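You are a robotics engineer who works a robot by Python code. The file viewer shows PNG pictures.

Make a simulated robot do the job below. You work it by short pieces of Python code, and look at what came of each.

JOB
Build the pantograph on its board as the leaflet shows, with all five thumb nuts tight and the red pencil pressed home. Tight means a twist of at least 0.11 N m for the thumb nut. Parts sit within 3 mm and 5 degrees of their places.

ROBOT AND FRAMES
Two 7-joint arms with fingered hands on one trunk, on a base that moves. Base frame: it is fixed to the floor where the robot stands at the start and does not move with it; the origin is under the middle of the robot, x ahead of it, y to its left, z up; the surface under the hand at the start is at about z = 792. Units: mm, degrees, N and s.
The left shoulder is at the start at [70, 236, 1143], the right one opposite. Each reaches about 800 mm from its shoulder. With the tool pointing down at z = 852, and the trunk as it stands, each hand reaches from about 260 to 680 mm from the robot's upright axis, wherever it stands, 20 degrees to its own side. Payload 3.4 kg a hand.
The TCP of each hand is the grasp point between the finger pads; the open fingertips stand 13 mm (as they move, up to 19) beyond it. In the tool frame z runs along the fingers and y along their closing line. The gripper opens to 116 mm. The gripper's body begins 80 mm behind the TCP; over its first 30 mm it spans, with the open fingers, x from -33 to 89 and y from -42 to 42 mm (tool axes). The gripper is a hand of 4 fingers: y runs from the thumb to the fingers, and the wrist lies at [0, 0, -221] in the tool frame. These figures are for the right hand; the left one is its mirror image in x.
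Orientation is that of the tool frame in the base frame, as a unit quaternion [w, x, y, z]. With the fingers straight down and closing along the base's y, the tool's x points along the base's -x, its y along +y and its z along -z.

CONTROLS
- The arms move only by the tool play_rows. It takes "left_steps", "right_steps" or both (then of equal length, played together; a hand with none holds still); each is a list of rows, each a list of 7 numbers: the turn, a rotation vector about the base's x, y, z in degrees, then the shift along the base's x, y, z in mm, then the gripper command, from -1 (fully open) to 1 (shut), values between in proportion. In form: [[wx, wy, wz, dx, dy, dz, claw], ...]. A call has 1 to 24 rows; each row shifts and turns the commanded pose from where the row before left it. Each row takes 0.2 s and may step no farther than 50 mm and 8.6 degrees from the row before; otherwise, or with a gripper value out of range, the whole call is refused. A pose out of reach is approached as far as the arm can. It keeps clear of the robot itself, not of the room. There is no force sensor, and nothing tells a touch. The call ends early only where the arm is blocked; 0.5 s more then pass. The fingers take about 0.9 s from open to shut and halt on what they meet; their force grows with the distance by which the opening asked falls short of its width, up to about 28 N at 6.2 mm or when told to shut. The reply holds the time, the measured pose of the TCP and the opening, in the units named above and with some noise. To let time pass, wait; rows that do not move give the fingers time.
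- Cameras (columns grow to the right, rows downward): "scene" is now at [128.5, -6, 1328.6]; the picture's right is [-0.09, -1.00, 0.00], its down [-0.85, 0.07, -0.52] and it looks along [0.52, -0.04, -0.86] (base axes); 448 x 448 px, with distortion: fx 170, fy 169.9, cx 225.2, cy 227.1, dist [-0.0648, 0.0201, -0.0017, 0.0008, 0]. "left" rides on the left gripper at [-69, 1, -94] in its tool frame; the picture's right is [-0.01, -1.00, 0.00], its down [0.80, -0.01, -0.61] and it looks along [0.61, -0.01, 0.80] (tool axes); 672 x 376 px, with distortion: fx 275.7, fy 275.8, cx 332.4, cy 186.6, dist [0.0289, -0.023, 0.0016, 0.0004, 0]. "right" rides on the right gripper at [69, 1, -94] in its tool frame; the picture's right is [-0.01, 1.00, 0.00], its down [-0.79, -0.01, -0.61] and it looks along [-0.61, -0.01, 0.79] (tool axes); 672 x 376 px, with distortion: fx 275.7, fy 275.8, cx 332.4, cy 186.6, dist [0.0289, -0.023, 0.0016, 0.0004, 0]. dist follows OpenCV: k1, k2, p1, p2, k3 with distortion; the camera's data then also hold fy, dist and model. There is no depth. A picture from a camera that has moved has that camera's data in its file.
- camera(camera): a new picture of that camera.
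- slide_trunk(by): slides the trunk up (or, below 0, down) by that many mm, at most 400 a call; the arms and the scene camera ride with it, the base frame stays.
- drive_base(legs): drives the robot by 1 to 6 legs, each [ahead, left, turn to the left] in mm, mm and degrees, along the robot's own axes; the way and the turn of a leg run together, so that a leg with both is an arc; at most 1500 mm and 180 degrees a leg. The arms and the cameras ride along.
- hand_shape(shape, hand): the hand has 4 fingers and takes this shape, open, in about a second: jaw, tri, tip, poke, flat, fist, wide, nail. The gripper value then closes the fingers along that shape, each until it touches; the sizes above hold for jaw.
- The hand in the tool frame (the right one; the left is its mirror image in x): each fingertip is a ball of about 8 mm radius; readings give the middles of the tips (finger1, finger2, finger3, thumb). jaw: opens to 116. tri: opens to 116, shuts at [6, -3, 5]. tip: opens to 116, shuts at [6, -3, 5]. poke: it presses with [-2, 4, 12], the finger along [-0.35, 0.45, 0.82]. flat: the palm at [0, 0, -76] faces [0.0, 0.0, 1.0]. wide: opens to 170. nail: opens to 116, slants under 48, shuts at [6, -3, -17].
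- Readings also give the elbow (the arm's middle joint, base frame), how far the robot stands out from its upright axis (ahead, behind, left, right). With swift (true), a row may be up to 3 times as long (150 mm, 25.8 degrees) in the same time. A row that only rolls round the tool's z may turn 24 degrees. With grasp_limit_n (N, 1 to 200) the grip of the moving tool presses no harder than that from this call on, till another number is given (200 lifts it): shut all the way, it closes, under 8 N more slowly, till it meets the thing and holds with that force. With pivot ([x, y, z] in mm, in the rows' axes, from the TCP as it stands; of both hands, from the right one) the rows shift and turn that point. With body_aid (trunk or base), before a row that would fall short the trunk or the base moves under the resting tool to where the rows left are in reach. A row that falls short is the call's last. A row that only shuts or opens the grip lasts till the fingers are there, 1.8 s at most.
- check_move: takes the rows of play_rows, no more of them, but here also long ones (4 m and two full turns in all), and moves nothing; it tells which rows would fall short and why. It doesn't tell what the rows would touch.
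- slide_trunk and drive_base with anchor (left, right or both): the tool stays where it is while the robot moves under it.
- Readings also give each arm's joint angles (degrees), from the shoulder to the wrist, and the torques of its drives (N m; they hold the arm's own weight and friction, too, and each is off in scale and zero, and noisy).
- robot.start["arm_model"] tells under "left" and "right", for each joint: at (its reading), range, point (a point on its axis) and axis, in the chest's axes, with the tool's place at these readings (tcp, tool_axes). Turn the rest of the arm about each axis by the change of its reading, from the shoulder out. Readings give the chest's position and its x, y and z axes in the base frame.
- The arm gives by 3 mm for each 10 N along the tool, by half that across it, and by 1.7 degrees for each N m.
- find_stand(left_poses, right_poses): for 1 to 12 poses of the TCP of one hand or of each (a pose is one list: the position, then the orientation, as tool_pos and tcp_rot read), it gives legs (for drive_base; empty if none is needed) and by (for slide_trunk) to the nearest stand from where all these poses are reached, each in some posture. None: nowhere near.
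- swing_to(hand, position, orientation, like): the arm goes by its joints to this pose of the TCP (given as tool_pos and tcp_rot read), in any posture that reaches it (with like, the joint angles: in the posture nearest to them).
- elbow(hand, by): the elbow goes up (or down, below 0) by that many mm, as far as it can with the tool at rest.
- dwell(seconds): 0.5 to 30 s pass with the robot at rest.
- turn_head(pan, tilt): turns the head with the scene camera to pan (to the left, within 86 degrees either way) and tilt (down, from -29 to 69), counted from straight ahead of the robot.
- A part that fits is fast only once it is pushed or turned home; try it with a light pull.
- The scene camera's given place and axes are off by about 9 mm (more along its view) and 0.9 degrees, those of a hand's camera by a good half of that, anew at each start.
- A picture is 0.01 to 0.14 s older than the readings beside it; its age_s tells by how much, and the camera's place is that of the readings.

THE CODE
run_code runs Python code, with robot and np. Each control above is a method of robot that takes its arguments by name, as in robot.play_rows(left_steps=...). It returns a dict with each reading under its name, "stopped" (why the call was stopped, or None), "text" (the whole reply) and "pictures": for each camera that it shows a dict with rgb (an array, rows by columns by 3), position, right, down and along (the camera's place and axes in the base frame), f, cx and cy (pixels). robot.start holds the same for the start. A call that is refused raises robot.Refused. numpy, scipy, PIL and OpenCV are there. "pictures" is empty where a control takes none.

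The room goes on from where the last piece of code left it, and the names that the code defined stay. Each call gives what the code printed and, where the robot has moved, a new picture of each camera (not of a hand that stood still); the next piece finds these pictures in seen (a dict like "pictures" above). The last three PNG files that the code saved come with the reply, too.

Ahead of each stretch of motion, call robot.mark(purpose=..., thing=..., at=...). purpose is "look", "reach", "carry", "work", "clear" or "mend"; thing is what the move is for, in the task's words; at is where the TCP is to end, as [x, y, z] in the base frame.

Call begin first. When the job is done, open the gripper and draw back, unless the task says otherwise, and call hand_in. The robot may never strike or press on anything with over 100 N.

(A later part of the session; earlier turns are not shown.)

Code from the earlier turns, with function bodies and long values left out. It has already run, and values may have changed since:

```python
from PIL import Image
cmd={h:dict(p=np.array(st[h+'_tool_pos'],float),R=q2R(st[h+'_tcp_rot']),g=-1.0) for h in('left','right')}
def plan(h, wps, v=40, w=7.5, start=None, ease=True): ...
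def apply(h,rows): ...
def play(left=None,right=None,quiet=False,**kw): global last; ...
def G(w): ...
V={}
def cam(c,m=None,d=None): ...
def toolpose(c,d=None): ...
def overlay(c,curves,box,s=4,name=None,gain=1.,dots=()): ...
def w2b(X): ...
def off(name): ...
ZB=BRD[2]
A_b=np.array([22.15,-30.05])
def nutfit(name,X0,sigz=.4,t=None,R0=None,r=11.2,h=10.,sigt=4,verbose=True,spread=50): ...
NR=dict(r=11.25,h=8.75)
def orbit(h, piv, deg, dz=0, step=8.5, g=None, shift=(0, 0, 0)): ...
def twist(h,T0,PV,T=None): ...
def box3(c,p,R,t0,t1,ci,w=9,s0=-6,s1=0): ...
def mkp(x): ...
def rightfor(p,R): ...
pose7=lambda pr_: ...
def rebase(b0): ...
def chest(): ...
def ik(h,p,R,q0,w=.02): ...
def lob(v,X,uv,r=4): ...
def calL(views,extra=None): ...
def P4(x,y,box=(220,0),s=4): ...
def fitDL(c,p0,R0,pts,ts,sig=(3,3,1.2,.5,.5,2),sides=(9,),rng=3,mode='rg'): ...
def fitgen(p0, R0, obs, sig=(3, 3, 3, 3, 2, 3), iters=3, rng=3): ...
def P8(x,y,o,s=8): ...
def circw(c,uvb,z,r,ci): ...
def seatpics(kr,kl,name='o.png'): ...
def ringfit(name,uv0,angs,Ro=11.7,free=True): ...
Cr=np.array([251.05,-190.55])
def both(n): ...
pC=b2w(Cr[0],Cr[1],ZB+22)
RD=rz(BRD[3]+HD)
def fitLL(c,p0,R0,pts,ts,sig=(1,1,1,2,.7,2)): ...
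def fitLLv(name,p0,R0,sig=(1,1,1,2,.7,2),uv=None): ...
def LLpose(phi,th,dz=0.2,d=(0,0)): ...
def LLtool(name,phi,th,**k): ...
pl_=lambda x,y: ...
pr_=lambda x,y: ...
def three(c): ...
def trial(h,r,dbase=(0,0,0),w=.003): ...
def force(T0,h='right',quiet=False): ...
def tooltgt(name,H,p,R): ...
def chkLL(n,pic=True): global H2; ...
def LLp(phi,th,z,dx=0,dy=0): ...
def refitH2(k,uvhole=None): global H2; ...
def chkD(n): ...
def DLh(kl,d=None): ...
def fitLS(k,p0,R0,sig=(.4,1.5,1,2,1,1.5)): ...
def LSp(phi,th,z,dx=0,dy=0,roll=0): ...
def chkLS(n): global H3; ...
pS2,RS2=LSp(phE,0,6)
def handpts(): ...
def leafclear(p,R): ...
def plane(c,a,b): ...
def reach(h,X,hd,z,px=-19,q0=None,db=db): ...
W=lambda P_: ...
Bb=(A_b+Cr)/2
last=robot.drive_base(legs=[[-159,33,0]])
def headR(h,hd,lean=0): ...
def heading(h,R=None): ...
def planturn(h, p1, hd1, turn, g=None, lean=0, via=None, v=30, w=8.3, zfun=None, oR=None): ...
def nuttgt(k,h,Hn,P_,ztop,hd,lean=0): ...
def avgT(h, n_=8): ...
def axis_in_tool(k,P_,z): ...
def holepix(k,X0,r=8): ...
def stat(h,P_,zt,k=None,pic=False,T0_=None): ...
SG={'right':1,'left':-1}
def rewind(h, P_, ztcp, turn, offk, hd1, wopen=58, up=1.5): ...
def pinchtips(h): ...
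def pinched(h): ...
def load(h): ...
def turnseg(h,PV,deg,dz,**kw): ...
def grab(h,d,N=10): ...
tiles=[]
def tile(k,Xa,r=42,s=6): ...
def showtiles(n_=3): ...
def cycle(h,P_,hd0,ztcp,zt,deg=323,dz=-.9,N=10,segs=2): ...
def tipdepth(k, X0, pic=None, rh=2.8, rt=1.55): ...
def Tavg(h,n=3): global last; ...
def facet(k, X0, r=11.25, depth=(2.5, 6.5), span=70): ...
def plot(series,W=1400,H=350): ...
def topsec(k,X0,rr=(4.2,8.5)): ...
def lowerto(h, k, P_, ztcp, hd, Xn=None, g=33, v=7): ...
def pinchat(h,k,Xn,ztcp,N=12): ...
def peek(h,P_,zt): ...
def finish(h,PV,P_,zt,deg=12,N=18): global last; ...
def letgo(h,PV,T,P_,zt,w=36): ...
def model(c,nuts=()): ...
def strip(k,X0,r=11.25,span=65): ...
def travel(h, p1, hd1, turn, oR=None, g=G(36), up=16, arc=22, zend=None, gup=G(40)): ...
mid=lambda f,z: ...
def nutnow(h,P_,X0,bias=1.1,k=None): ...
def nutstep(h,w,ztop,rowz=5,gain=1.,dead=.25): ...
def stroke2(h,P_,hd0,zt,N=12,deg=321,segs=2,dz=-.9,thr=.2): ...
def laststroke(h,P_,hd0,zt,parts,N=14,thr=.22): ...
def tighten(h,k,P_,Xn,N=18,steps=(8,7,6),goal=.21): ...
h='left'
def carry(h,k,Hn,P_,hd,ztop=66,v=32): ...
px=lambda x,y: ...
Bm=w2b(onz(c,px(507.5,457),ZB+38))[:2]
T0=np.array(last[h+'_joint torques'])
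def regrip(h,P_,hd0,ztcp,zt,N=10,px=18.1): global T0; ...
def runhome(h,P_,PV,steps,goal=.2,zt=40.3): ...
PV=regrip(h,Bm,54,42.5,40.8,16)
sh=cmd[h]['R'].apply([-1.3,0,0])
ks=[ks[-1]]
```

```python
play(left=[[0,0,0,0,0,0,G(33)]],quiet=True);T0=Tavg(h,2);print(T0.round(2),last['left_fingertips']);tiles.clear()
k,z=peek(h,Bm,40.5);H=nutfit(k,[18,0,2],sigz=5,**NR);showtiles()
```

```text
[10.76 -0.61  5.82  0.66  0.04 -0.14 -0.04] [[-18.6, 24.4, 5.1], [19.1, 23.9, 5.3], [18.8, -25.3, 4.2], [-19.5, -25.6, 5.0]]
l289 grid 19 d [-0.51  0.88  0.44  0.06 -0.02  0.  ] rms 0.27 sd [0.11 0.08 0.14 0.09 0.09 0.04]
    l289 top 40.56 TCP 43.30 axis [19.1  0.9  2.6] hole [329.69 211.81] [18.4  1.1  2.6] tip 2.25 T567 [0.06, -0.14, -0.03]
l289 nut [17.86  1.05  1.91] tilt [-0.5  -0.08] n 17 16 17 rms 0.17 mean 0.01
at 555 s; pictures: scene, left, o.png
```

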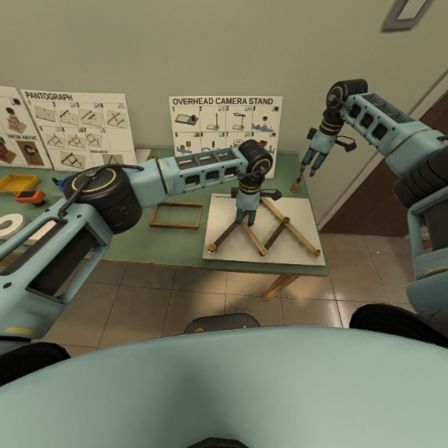

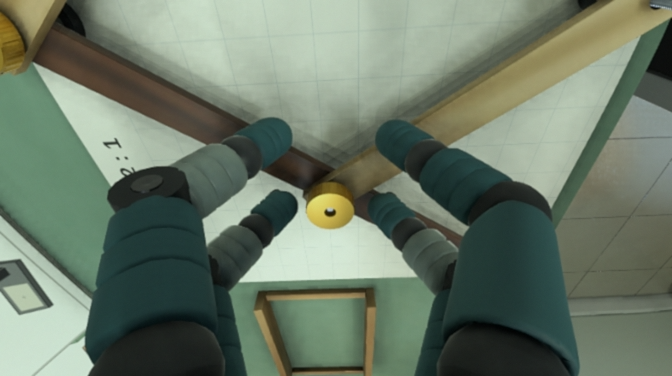

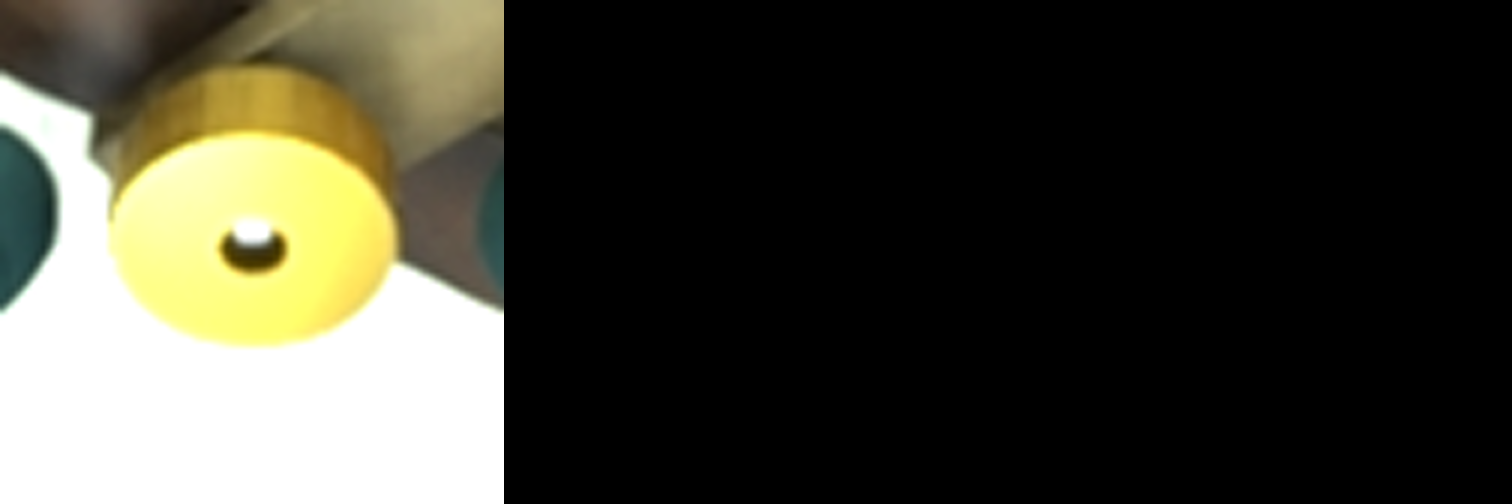

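```python
tp,tR=toolpose(V[k]);d=tR.apply([-.4,.8,0]);d[2]=-.8;PV=np.array([18.9,.3,0])
if grab(h,d,22):
  ks=[peek(h,Bm,40.5)[0]]
  for i,deg in enumerate((8.5,8.5,7,6,6)):
    play(left=orbit(h,PV,-deg),quiet=True);T=Tavg(h,2);tw=twist(h,T0,PV,T);print('J7',last[h+'_joint angles'][6],'twist',tw.round(2),T[4:].round(2),pinchtips(h));ks.append(peek(h,Bm,40.5)[0])
    Xh=tipdepth(ks[-1],axis_in_tool(ks[-1],Bm,40.6))[3]
    if tw[3]>.22 or not pinched(h) or np.hypot(T[4]-T0[4],T[5]-T0[5])>1.2 or abs(abs(Xh[0])-18.8)>2.5: break
Image.fromarray(np.vstack([strip(k_,np.array([18,0,1.6])) for k_ in ks])).save('a.png');showtiles()
```

```text
pinch [[19.3, -14.9, 3.4], [19.3, 16.1, 2.7]] z 42.5 ok
l290 grid 22 d [-0.76  1.2  -0.46  0.03  0.01  0.03] rms 0.25 sd [0.09 0.08 0.13 0.09 0.08 0.04]
    l290 top 42.83 TCP 42.26 axis [19.9  0.4  1.6] hole [329.98 218.06] [21.5  0.9  1.6] tip 2.4 T567 [-0.38, 0.36, -0.07]
J7 -128.6 twist [-2.61 -3.84  1.2   0.14] [-0.82  0.51 -0.19] [[19.3, -14.9, 3.4], [19.3, 16.1, 2.7]]
l291 grid 22 d [-0.15  0.2  -0.74 -0.02 -0.    0.05] rms 0.26 sd [0.1  0.08 0.13 0.09 0.08 0.04]
    l291 top 42.89 TCP 42.26 axis [20.8  0.7  1.6] hole [329.98 219.34] [22.3  0.9  1.6] tip 2.0 T567 [-0.7, 0.6, -0.2]
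at 561 s; pictures: scene, left, a.png, o.png
```

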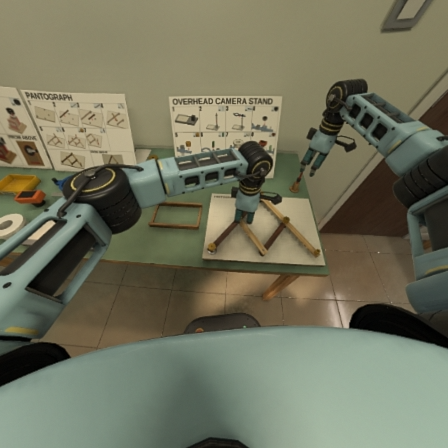

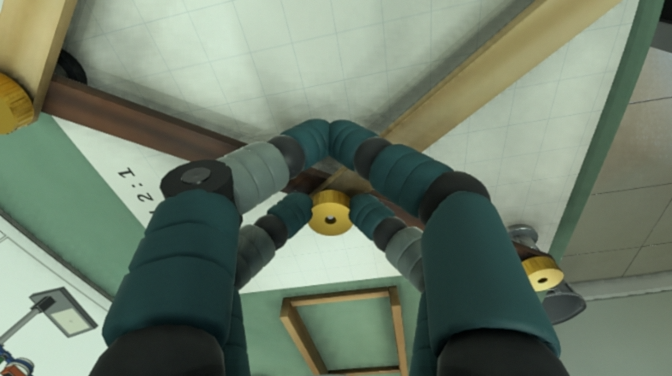

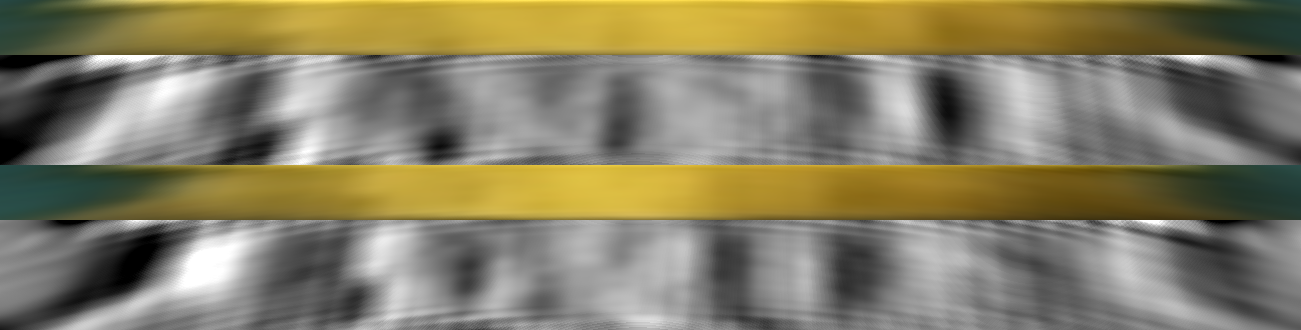

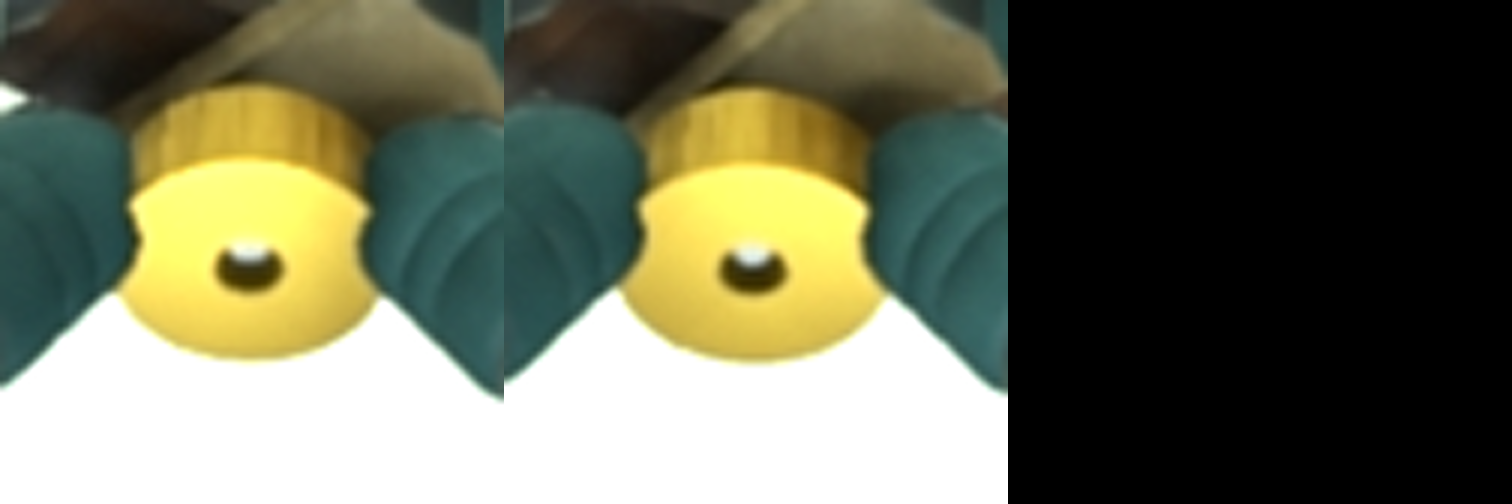

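```python
sh=cmd[h]['R'].apply([.8,0,0]);sh[2]=0;tiles.clear();ks=[ks[-1]]
for i,deg in enumerate((7,6)):
    play(left=orbit(h,np.array([20.,.5,0]),-deg,shift=sh),quiet=True);T=Tavg(h,3);tw=twist(h,T0,np.array([21.5,.9,0]),T);print('J7',last[h+'_joint angles'][6],'twist',tw.round(2),T[4:].round(2),pinchtips(h));ks.append(peek(h,Bm,40.5)[0])
    Xh=tipdepth(ks[-1],axis_in_tool(ks[-1],Bm,40.6))[3]
    if tw[3]>.21 or not pinched(h) or np.hypot(T[4]-T0[4],T[5]-T0[5])>1.9 or Xh[0]>23.6: break
Image.fromarray(np.vstack([strip(k_,np.array([21,0,1.6])) for k_ in ks])).save('a.png');showtiles()
```

```text
J7 -135.4 twist [-2.82 -2.82  1.11  0.12] [-0.78  0.29 -0.17] [[19.3, -14.9, 3.4], [19.3, 16.1, 2.7]]
l292 grid 25 d [-0.24  0.8  -0.51  0.04  0.08 -0.07] rms 0.28 sd [0.11 0.09 0.09 0.08 0.07 0.04]
    l292 top 43.00 TCP 42.03 axis [19.   0.6  1.4] hole [330.27 216.93] [20.6  0.8  1.4] tip 2.2 T567 [-0.76, 0.22, -0.17]
J7 -141.0 twist [-2.36 -2.54 -0.55  0.19] [-0.67  0.27 -0.23] [[19.3, -14.9, 3.4], [19.3, 16.1, 2.7]]
l293 grid 26 d [-0.55  0.97 -0.22  0.03 -0.04 -0.02] rms 0.25 sd [0.1  0.09 0.09 0.08 0.07 0.04]
    l293 top 43.02 TCP 42.34 axis [17.9  0.5  1.7] hole [330.66 214.98] [19.6  0.6  1.7] tip 2.3 T567 [-0.71, 0.26, -0.23]
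at 565 s; pictures: scene, left, a.png, o.png
```

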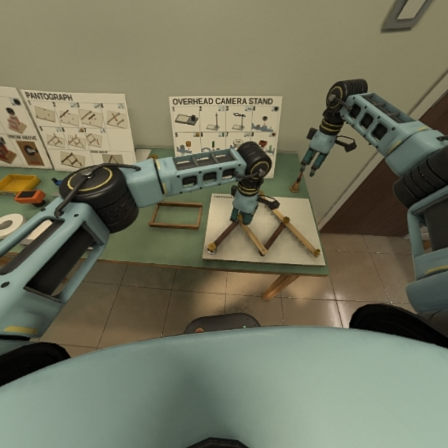

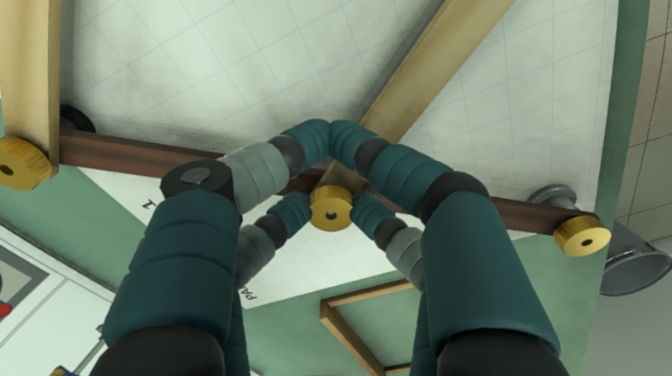

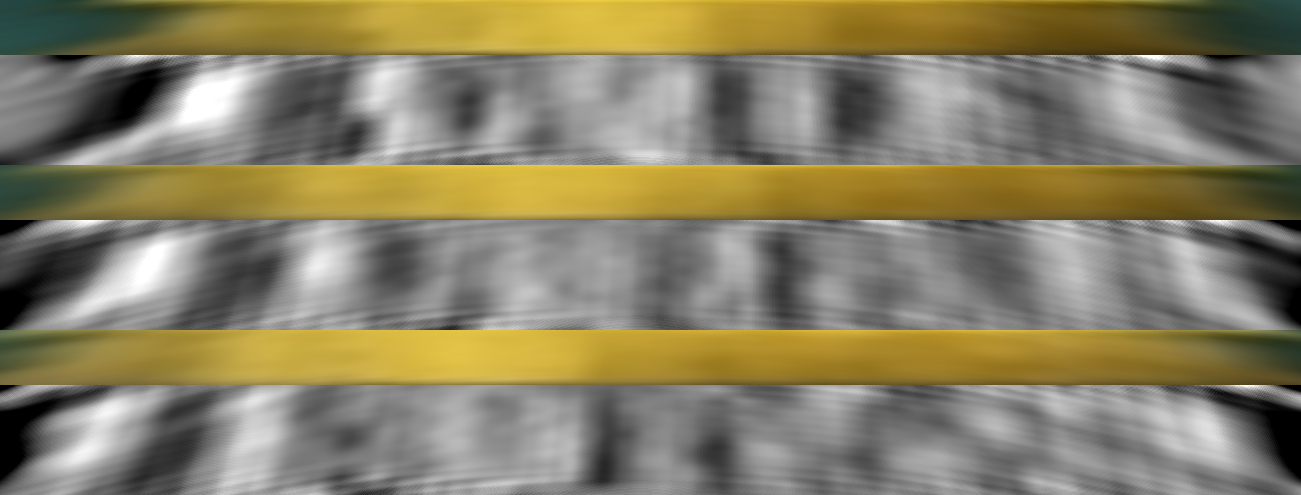

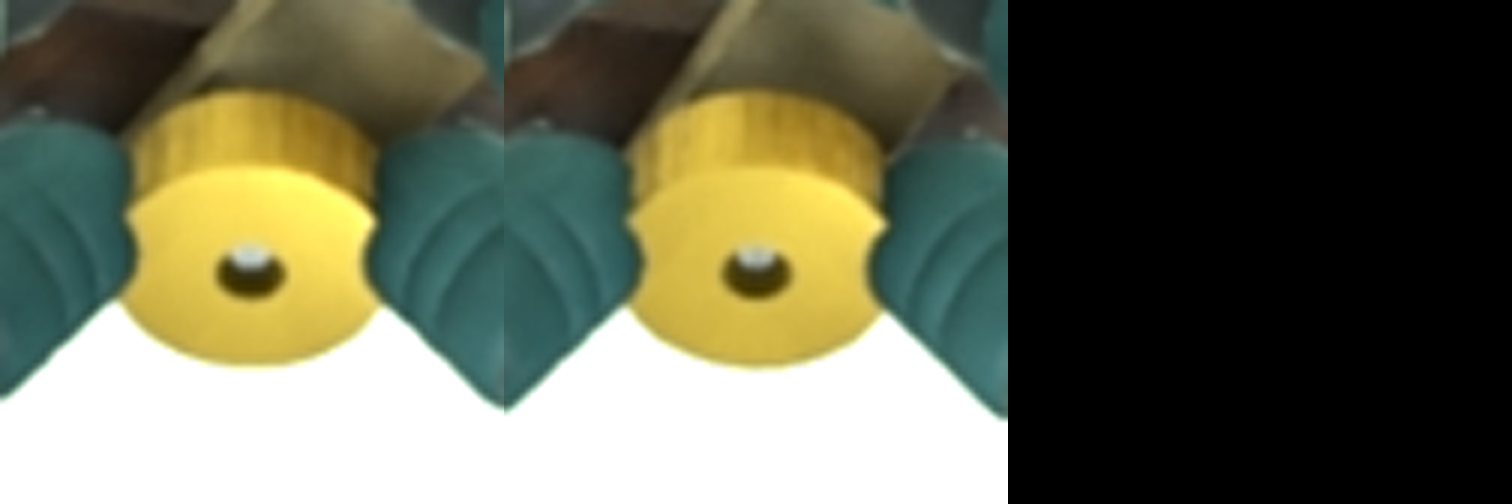

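```python
PV=np.array([19.6,.6,0]);play(left=orbit(h,PV,-7),quiet=True);T=Tavg(h,3);print(twist(h,T0,PV,T).round(2),T.round(2),pinchtips(h));k2,_=peek(h,Bm,40.5)
k,z=letgo(h,PV,T,Bm,40.5)
Image.fromarray(np.vstack([strip(k_,np.array([19,0,1.8])) for k_ in [ks[-1],k2,k]])).save('a.png');tiles.clear();print(heading(h),last['left_joint angles'])
```

```text
[-6.42 -5.21  1.21  0.1 ] [11.68  2.78  4.4  -0.82 -1.73  0.61 -0.15] [[19.3, -14.9, 3.4], [19.3, 16.1, 2.7]]
l294 grid 31 d [ 0.04  0.8   0.   -0.05  0.02  0.04] rms 0.24 sd [0.09 0.08 0.07 0.07 0.06 0.03]
    l294 top 43.17 TCP 42.08 axis [20.   0.6  1.4] hole [330.82 219.02] [22.   0.5  1.4] tip 2.35 T567 [-1.74, 0.66, -0.13]
  free [10.66 -0.52  5.94  0.7   0.05 -0.14 -0.06] twist [-6.47 -5.25  1.26  0.08]
l295 grid 27 d [ 0.41  0.99 -0.27 -0.02  0.07 -0.05] rms 0.24 sd [0.1  0.1  0.08 0.08 0.07 0.03]
    l295 top 42.00 TCP 41.53 axis [17.5  0.5  0.9] hole [331.51 214.03] [18.2  0.2  0.9] tip 2.2 T567 [0.03, -0.14, -0.06]
-131.69739977671838 [83.1, -6.5, -93.1, 67.4, -95.2, 85.1, -147.8]
at 568 s; pictures: scene, left, a.png
```

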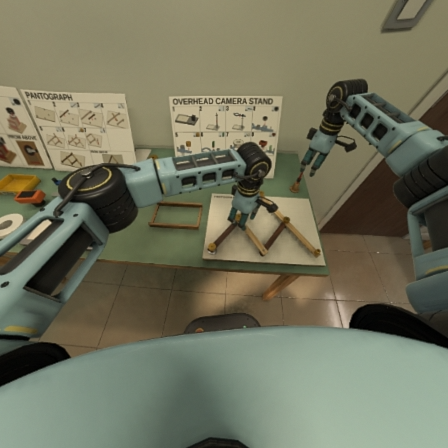

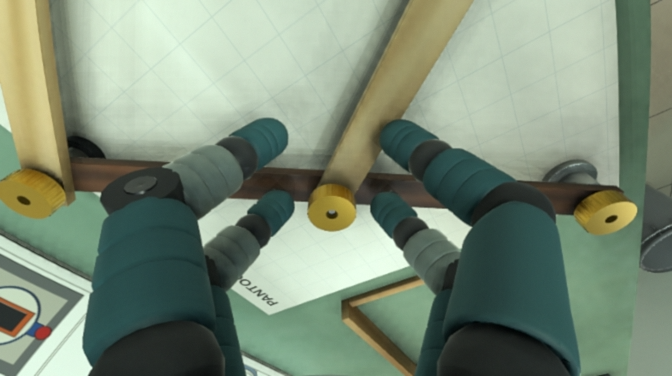

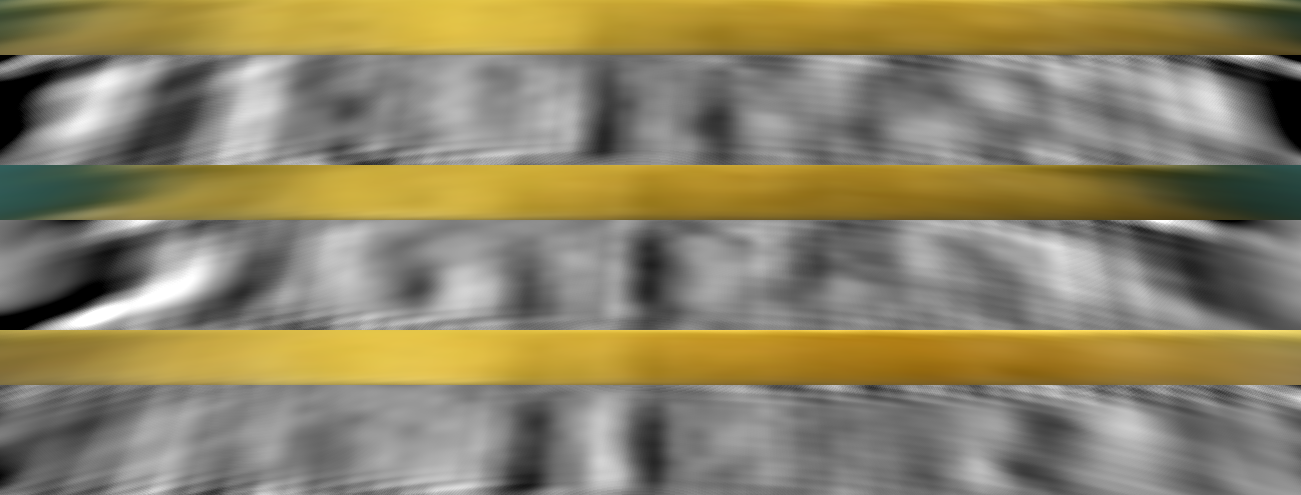

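```python
robot.mark(purpose='work',thing='thumb nut',at=[float(x) for x in last['left_tool_pos']])
play(left=orbit(h,np.array([18.3,.2,0]),17,dz=.9,g=G(30)),quiet=True)
tiles.clear();k,z=peek(h,Bm,40.5);H=nutfit(k,[18,0,2],sigz=5,**NR);T0=np.array(last['left_joint torques']);T0[6]=-.06;print(T0,last['left_fingertips'])
showtiles()
```

```text
l296 grid 20 d [ 0.18  1.17  0.25 -0.01  0.06  0.04] rms 0.25 sd [0.13 0.1  0.13 0.1  0.09 0.04]
    l296 top 39.92 TCP 42.92 axis [12.4  2.7  2.4] hole [324.47 200.15] [11.1  3.5  2.4] tip 2.0 T567 [0.39, -2.92, 0.44]
l296 nut [16.3   7.51 -0.67] tilt [3.97 3.89] n 4 7 11 rms 1.36 mean -0.01
[11.   -3.84  8.62  0.98  0.39 -2.92 -0.06] [[-19.1, 14.3, 1.5], [19.0, 21.4, 4.2], [19.4, -19.5, 4.1], [-17.4, -30.2, 5.7]]
at 569 s; pictures: scene, left, o.png
```

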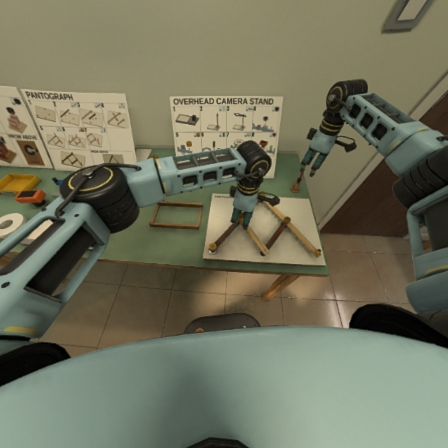

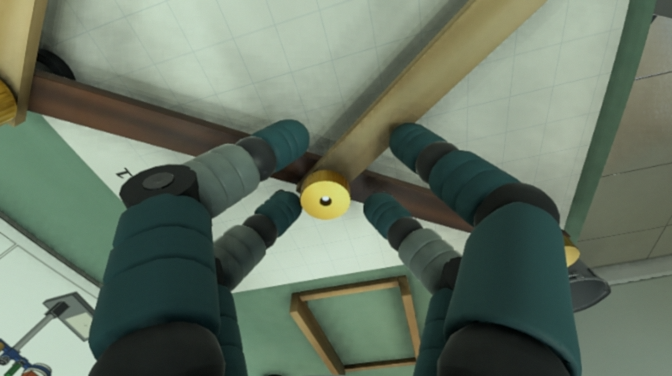

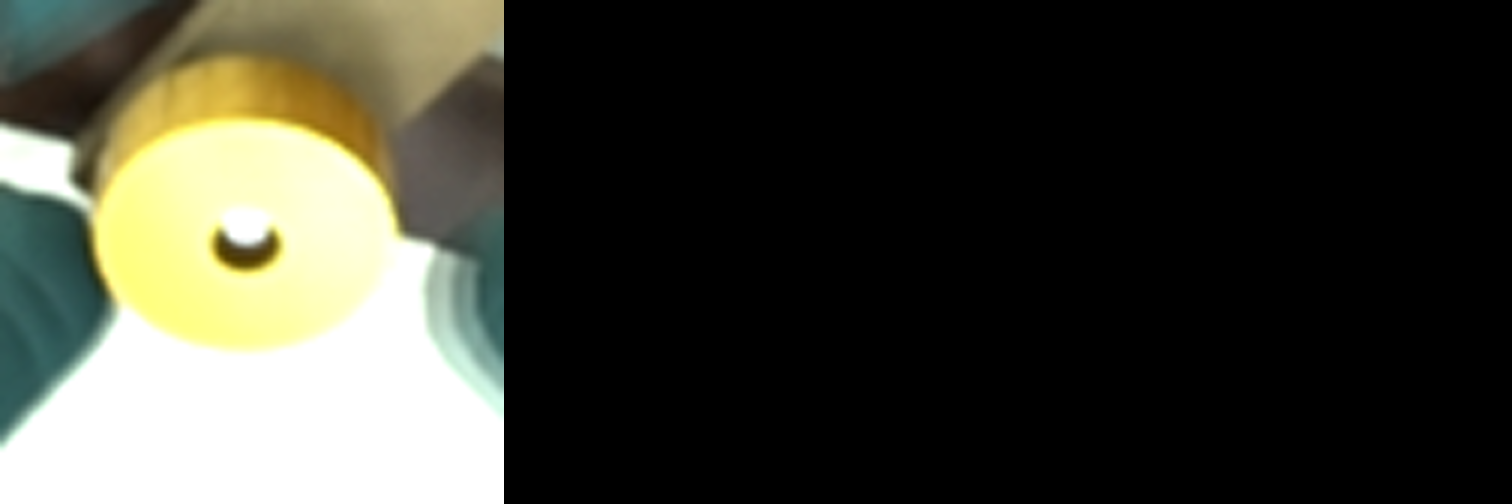

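```python
robot.mark(purpose='mend',thing='thumb nut',at=[float(x) for x in np.array(last['left_tool_pos'])+[0,0,5]])
play(left=[[0,0,0,0,0,3,G(30)],[0,0,0,0,0,3,G(33)]],quiet=True)
k,z=peek(h,Bm,40.5);print(last['left_joint torques'],last['left_fingertips'])
c=cam(k);cv=box3(c,pC,RD,-200,10,0)+box3(c,pS2,RS2,-120,10,1)+[circw(c,P_,ZB+z_,11.25,2) for P_,z_ in((Cr,40.2),(Bb,40.2),(A_b,34.2))]
Image.fromarray(overlay(c,cv,(0,0,672,376),2.9)).save('a.png');tiles.clear()
```

```text
l297 grid 20 d [-0.36  0.22 -0.33 -0.01  0.04  0.01] rms 0.24 sd [0.13 0.1  0.15 0.1  0.09 0.04]
    l297 top 40.67 TCP 48.63 axis [17.5 -0.2  8. ] hole [330.69 201.76] [16.8  0.7  8. ] tip 1.75 T567 [0.08, -0.17, -0.01]
[10.71, -0.26, 6.08, 0.72, 0.08, -0.17, -0.01] [[-18.4, 24.5, 3.8], [18.4, 25.7, 4.6], [18.8, -23.8, 4.5], [-19.6, -23.2, 5.3]]
at 570 s; pictures: scene, left, a.png
```

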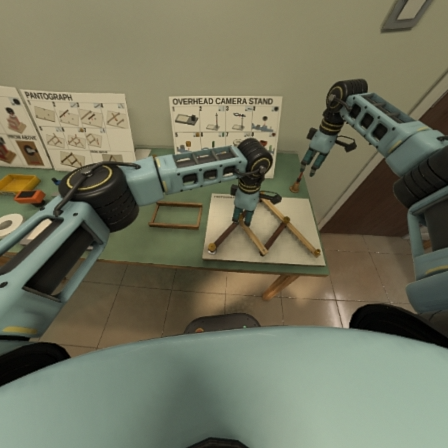

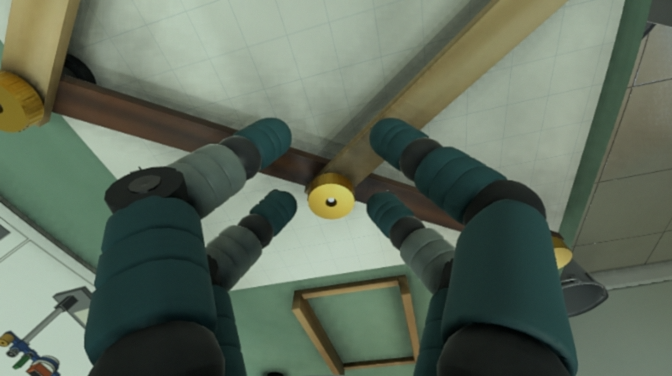

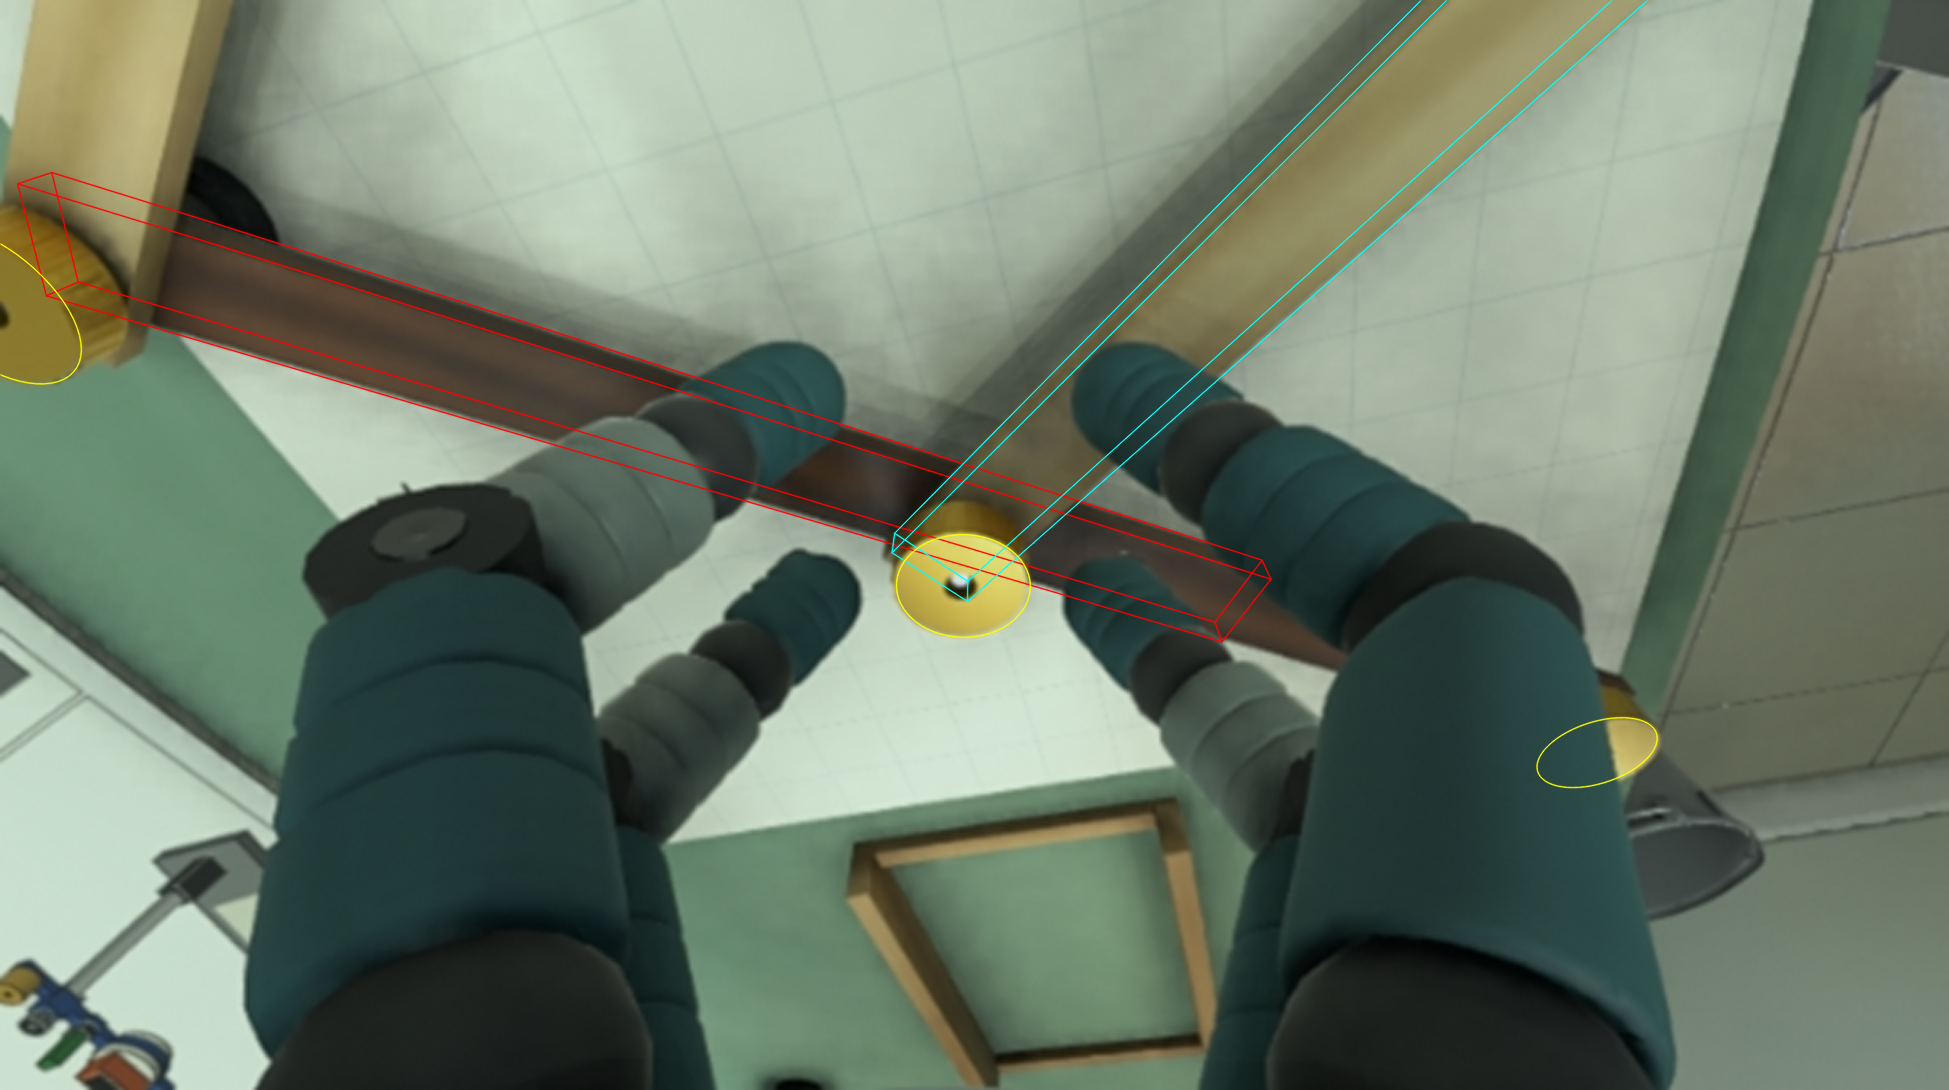

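```python
tp,tR=toolpose(V[k]);Wn=tp+tR.apply([17.0,.6,8.]);print(w2b(Wn)[:2]-Bm)
o,oR=off(k);hd1=-68;R1=headR(h,hd1);p1=np.r_[Wn[:2],ZB+43.]-R1.apply([18.4,0,0])+o
robot.mark(purpose='reach',thing='thumb nut',at=[float(x) for x in p1-o])
rows=orbit(h,np.array([17.2,.5,0]),hd1-heading(h),g=G(33));st=dict(cmd[h]);apply(h,rows);st2=dict(cmd[h]);cmd[h]=st
rows+=plan(h,[(p1,oR*R1,G(31))],3,4,start=st2)
play(left=rows,quiet=True)
k,z=peek(h,Bm,40.5);H=nutfit(k,[18,0,2],sigz=5,**NR);T0=np.array(last['left_joint torques']);print(T0,last['left_fingertips']);T0[6]=-.06
showtiles()
```

```text
[ 0.68 -0.72]
l298 grid 21 d [-0.48  0.59 -0.01  0.01 -0.09 -0.08] rms 0.24 sd [0.13 0.08 0.1  0.08 0.09 0.04]
    l298 top 39.77 TCP 43.48 axis [18.6  0.4  3. ] hole [330.62 209.63] [17.4  0.7  3. ] tip 2.3 T567 [-0.01, -0.19, -0.08]
l298 nut [16.59  0.61  1.97] tilt [0.46 1.26] n 17 17 17 rms 0.39 mean -0.03
[10.62 -1.08  5.54  0.65 -0.01 -0.19 -0.08] [[-19.0, 24.2, 4.4], [18.6, 24.2, 4.9], [18.8, -23.8, 4.5], [-19.1, -24.1, 4.8]]
at 573 s; pictures: scene, left, o.png
```

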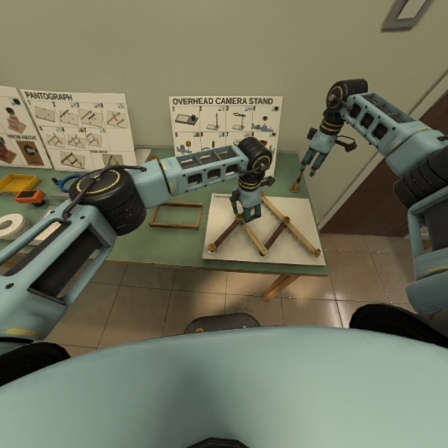

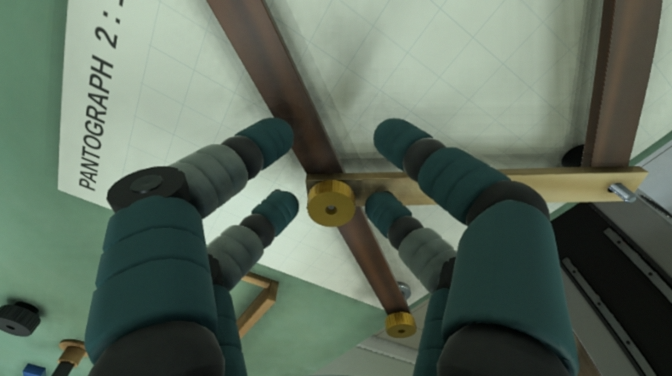

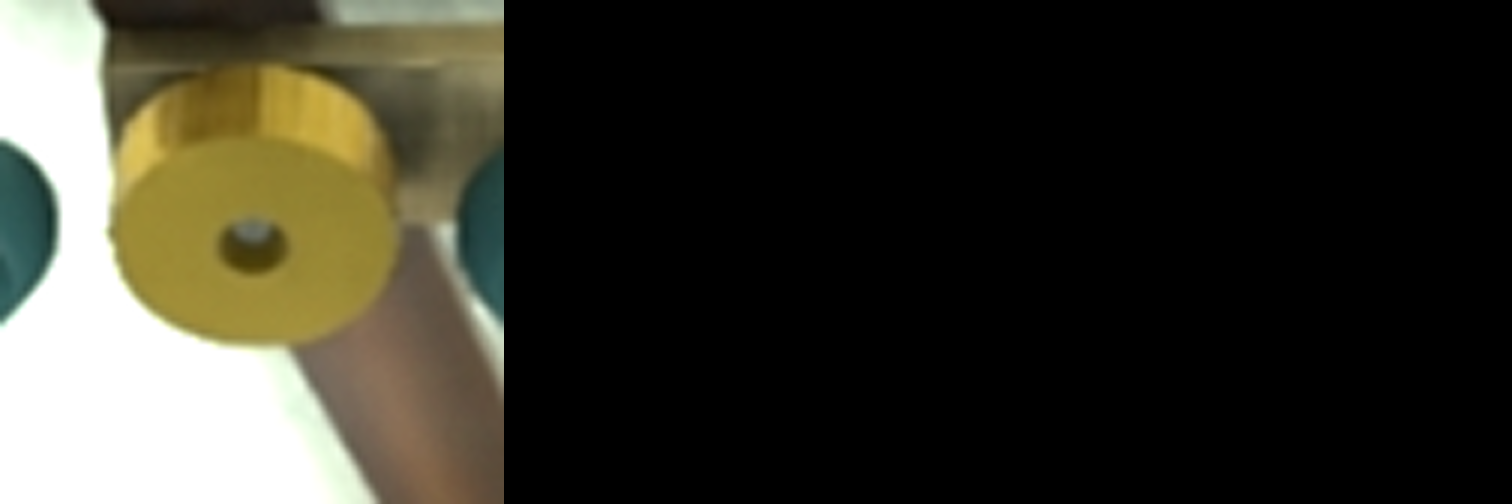

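```python
def steer(h,P_,steps,goal=.23,zt=40.6,x0=18.7):
    ks=[peek(h,P_,zt)[0]];T=None;best=0
    for deg in steps:
        Xh=tipdepth(ks[-1],axis_in_tool(ks[-1],P_,zt))[3];e=Xh[0]+x0*SG[h]
        sh=cmd[h]['R'].apply([np.clip(.55*e,-1.2,1.2),0,0]);sh[2]=0;PV=np.array([-x0*SG[h],Xh[1],0])
        play(**{h:orbit(h,PV,-deg,shift=sh)},quiet=True);T=Tavg(h,3);tw=twist(h,T0,PV,T);best=max(best,tw[3])
        print('e %.1f J7'%e,last[h+'_joint angles'][6],'twist',tw.round(2),T[4:].round(2),pinchtips(h));ks.append(peek(h,P_,zt)[0])
        if tw[3]>goal or not pinched(h) or np.hypot(*tw[:2])>8: break
    Image.fromarray(np.vstack([strip(k_,np.array([-19*SG[h],0,1.8])) for k_ in ks])).save('a.png')
    return PV,T,ks
robot.mark(purpose='work',thing='thumb nut',at=[float(x) for x in last['left_tool_pos']])
tp,tR=toolpose(V[k]);d=tR.apply([-.8,.4,0]);d[2]=-.7;tiles.clear()
if grab(h,d,22): PV,T,ks=steer(h,Bm,(8.5,8.5,7,6,5))
showtiles()
```

```text
pinch [[18.8, -14.8, 3.6], [19.0, 16.8, 3.7]] z 43.1 ok
l299 grid 24 d [-0.99  0.9  -0.79  0.02 -0.11 -0.04] rms 0.22 sd [0.12 0.08 0.09 0.07 0.09 0.04]
    l299 top 40.15 TCP 42.18 axis [19.6 -0.   1.6] hole [330.58 213.6 ] [18.6  0.6  1.6] tip 2.3 T567 [-0.05, -0.27, -0.14]
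e -0.1 J7 -96.3 twist [-0.14 -2.08 -1.09  0.05] [-0.2   0.25 -0.12] [[18.8, -14.8, 3.6], [19.0, 16.1, 4.1]]
l300 grid 22 d [-1.6   0.57 -0.06 -0.01 -0.03 -0.17] rms 0.27 sd [0.11 0.08 0.1  0.08 0.08 0.04]
    l300 top 42.19 TCP 42.38 axis [20.3 -0.3  1.9] hole [329.83 217.37] [21.3  1.   1.9] tip 2.35 T567 [-0.28, 0.29, -0.13]
e 2.6 J7 -103.8 twist [-0.61 -2.42 -1.14  0.06] [-0.33  0.29 -0.13] [[18.9, -15.2, 4.7], [19.0, 16.1, 4.1]]
l301 grid 17 d [ 0.13  0.65  0.05 -0.06  0.01 -0.12] rms 0.26 sd [0.12 0.08 0.12 0.09 0.09 0.04]
    l301 top 42.57 TCP 42.58 axis [18.9 -0.   2. ] hole [329.97 215.34] [20.2  0.9  2. ] tip 2.2 T567 [-0.37, 0.25, -0.13]
e 1.5 J7 -110.4 twist [-1.44 -3.13 -1.41  0.14] [-0.57  0.39 -0.22] [[18.5, -14.8, 2.5], [19.0, 16.1, 4.1]]
l302 grid 17 d [-0.47  1.17  0.34 -0.01  0.04 -0.08] rms 0.26 sd [0.11 0.08 0.13 0.09 0.08 0.04]
    l302 top 42.77 TCP 42.59 axis [17.3 -0.1  2.1] hole [330.37 213.13] [18.7  0.7  2.1] tip 2.45 T567 [-0.6, 0.38, -0.21]
e 0.0 J7 -115.7 twist [-0.31 -1.15  0.56  0.2 ] [-0.16  0.02 -0.26] [[18.5, -14.8, 2.5], [19.0, 16.1, 4.1]]
l303 grid 19 d [-0.48  0.18 -0.44 -0.01  0.    0.02] rms 0.28 sd [0.09 0.08 0.13 0.1  0.07 0.04]
    l303 top 42.48 TCP 42.22 axis [17.6  0.3  1.7] hole [330.3  213.35] [18.6  0.8  1.7] tip 2.1 T567 [-0.16, -0.02, -0.25]
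e -0.1 J7 -120.1 twist [-1.28 -0.62 -1.07  0.2 ] [-0.35 -0.13 -0.28] [[18.9, -15.5, 4.2], [19.0, 16.1, 4.1]]
l304 grid 19 d [-0.66  0.48  0.06 -0.07  0.    0.01] rms 0.28 sd [0.1  0.08 0.13 0.1  0.08 0.04]
    l304 top 42.22 TCP 42.62 axis [17.9  0.3  2. ] hole [330.45 213.14] [18.7  0.7  2. ] tip 2.1 T567 [-0.36, -0.1, -0.28]
at 589 s; pictures: scene, left, a.png, o.png
```

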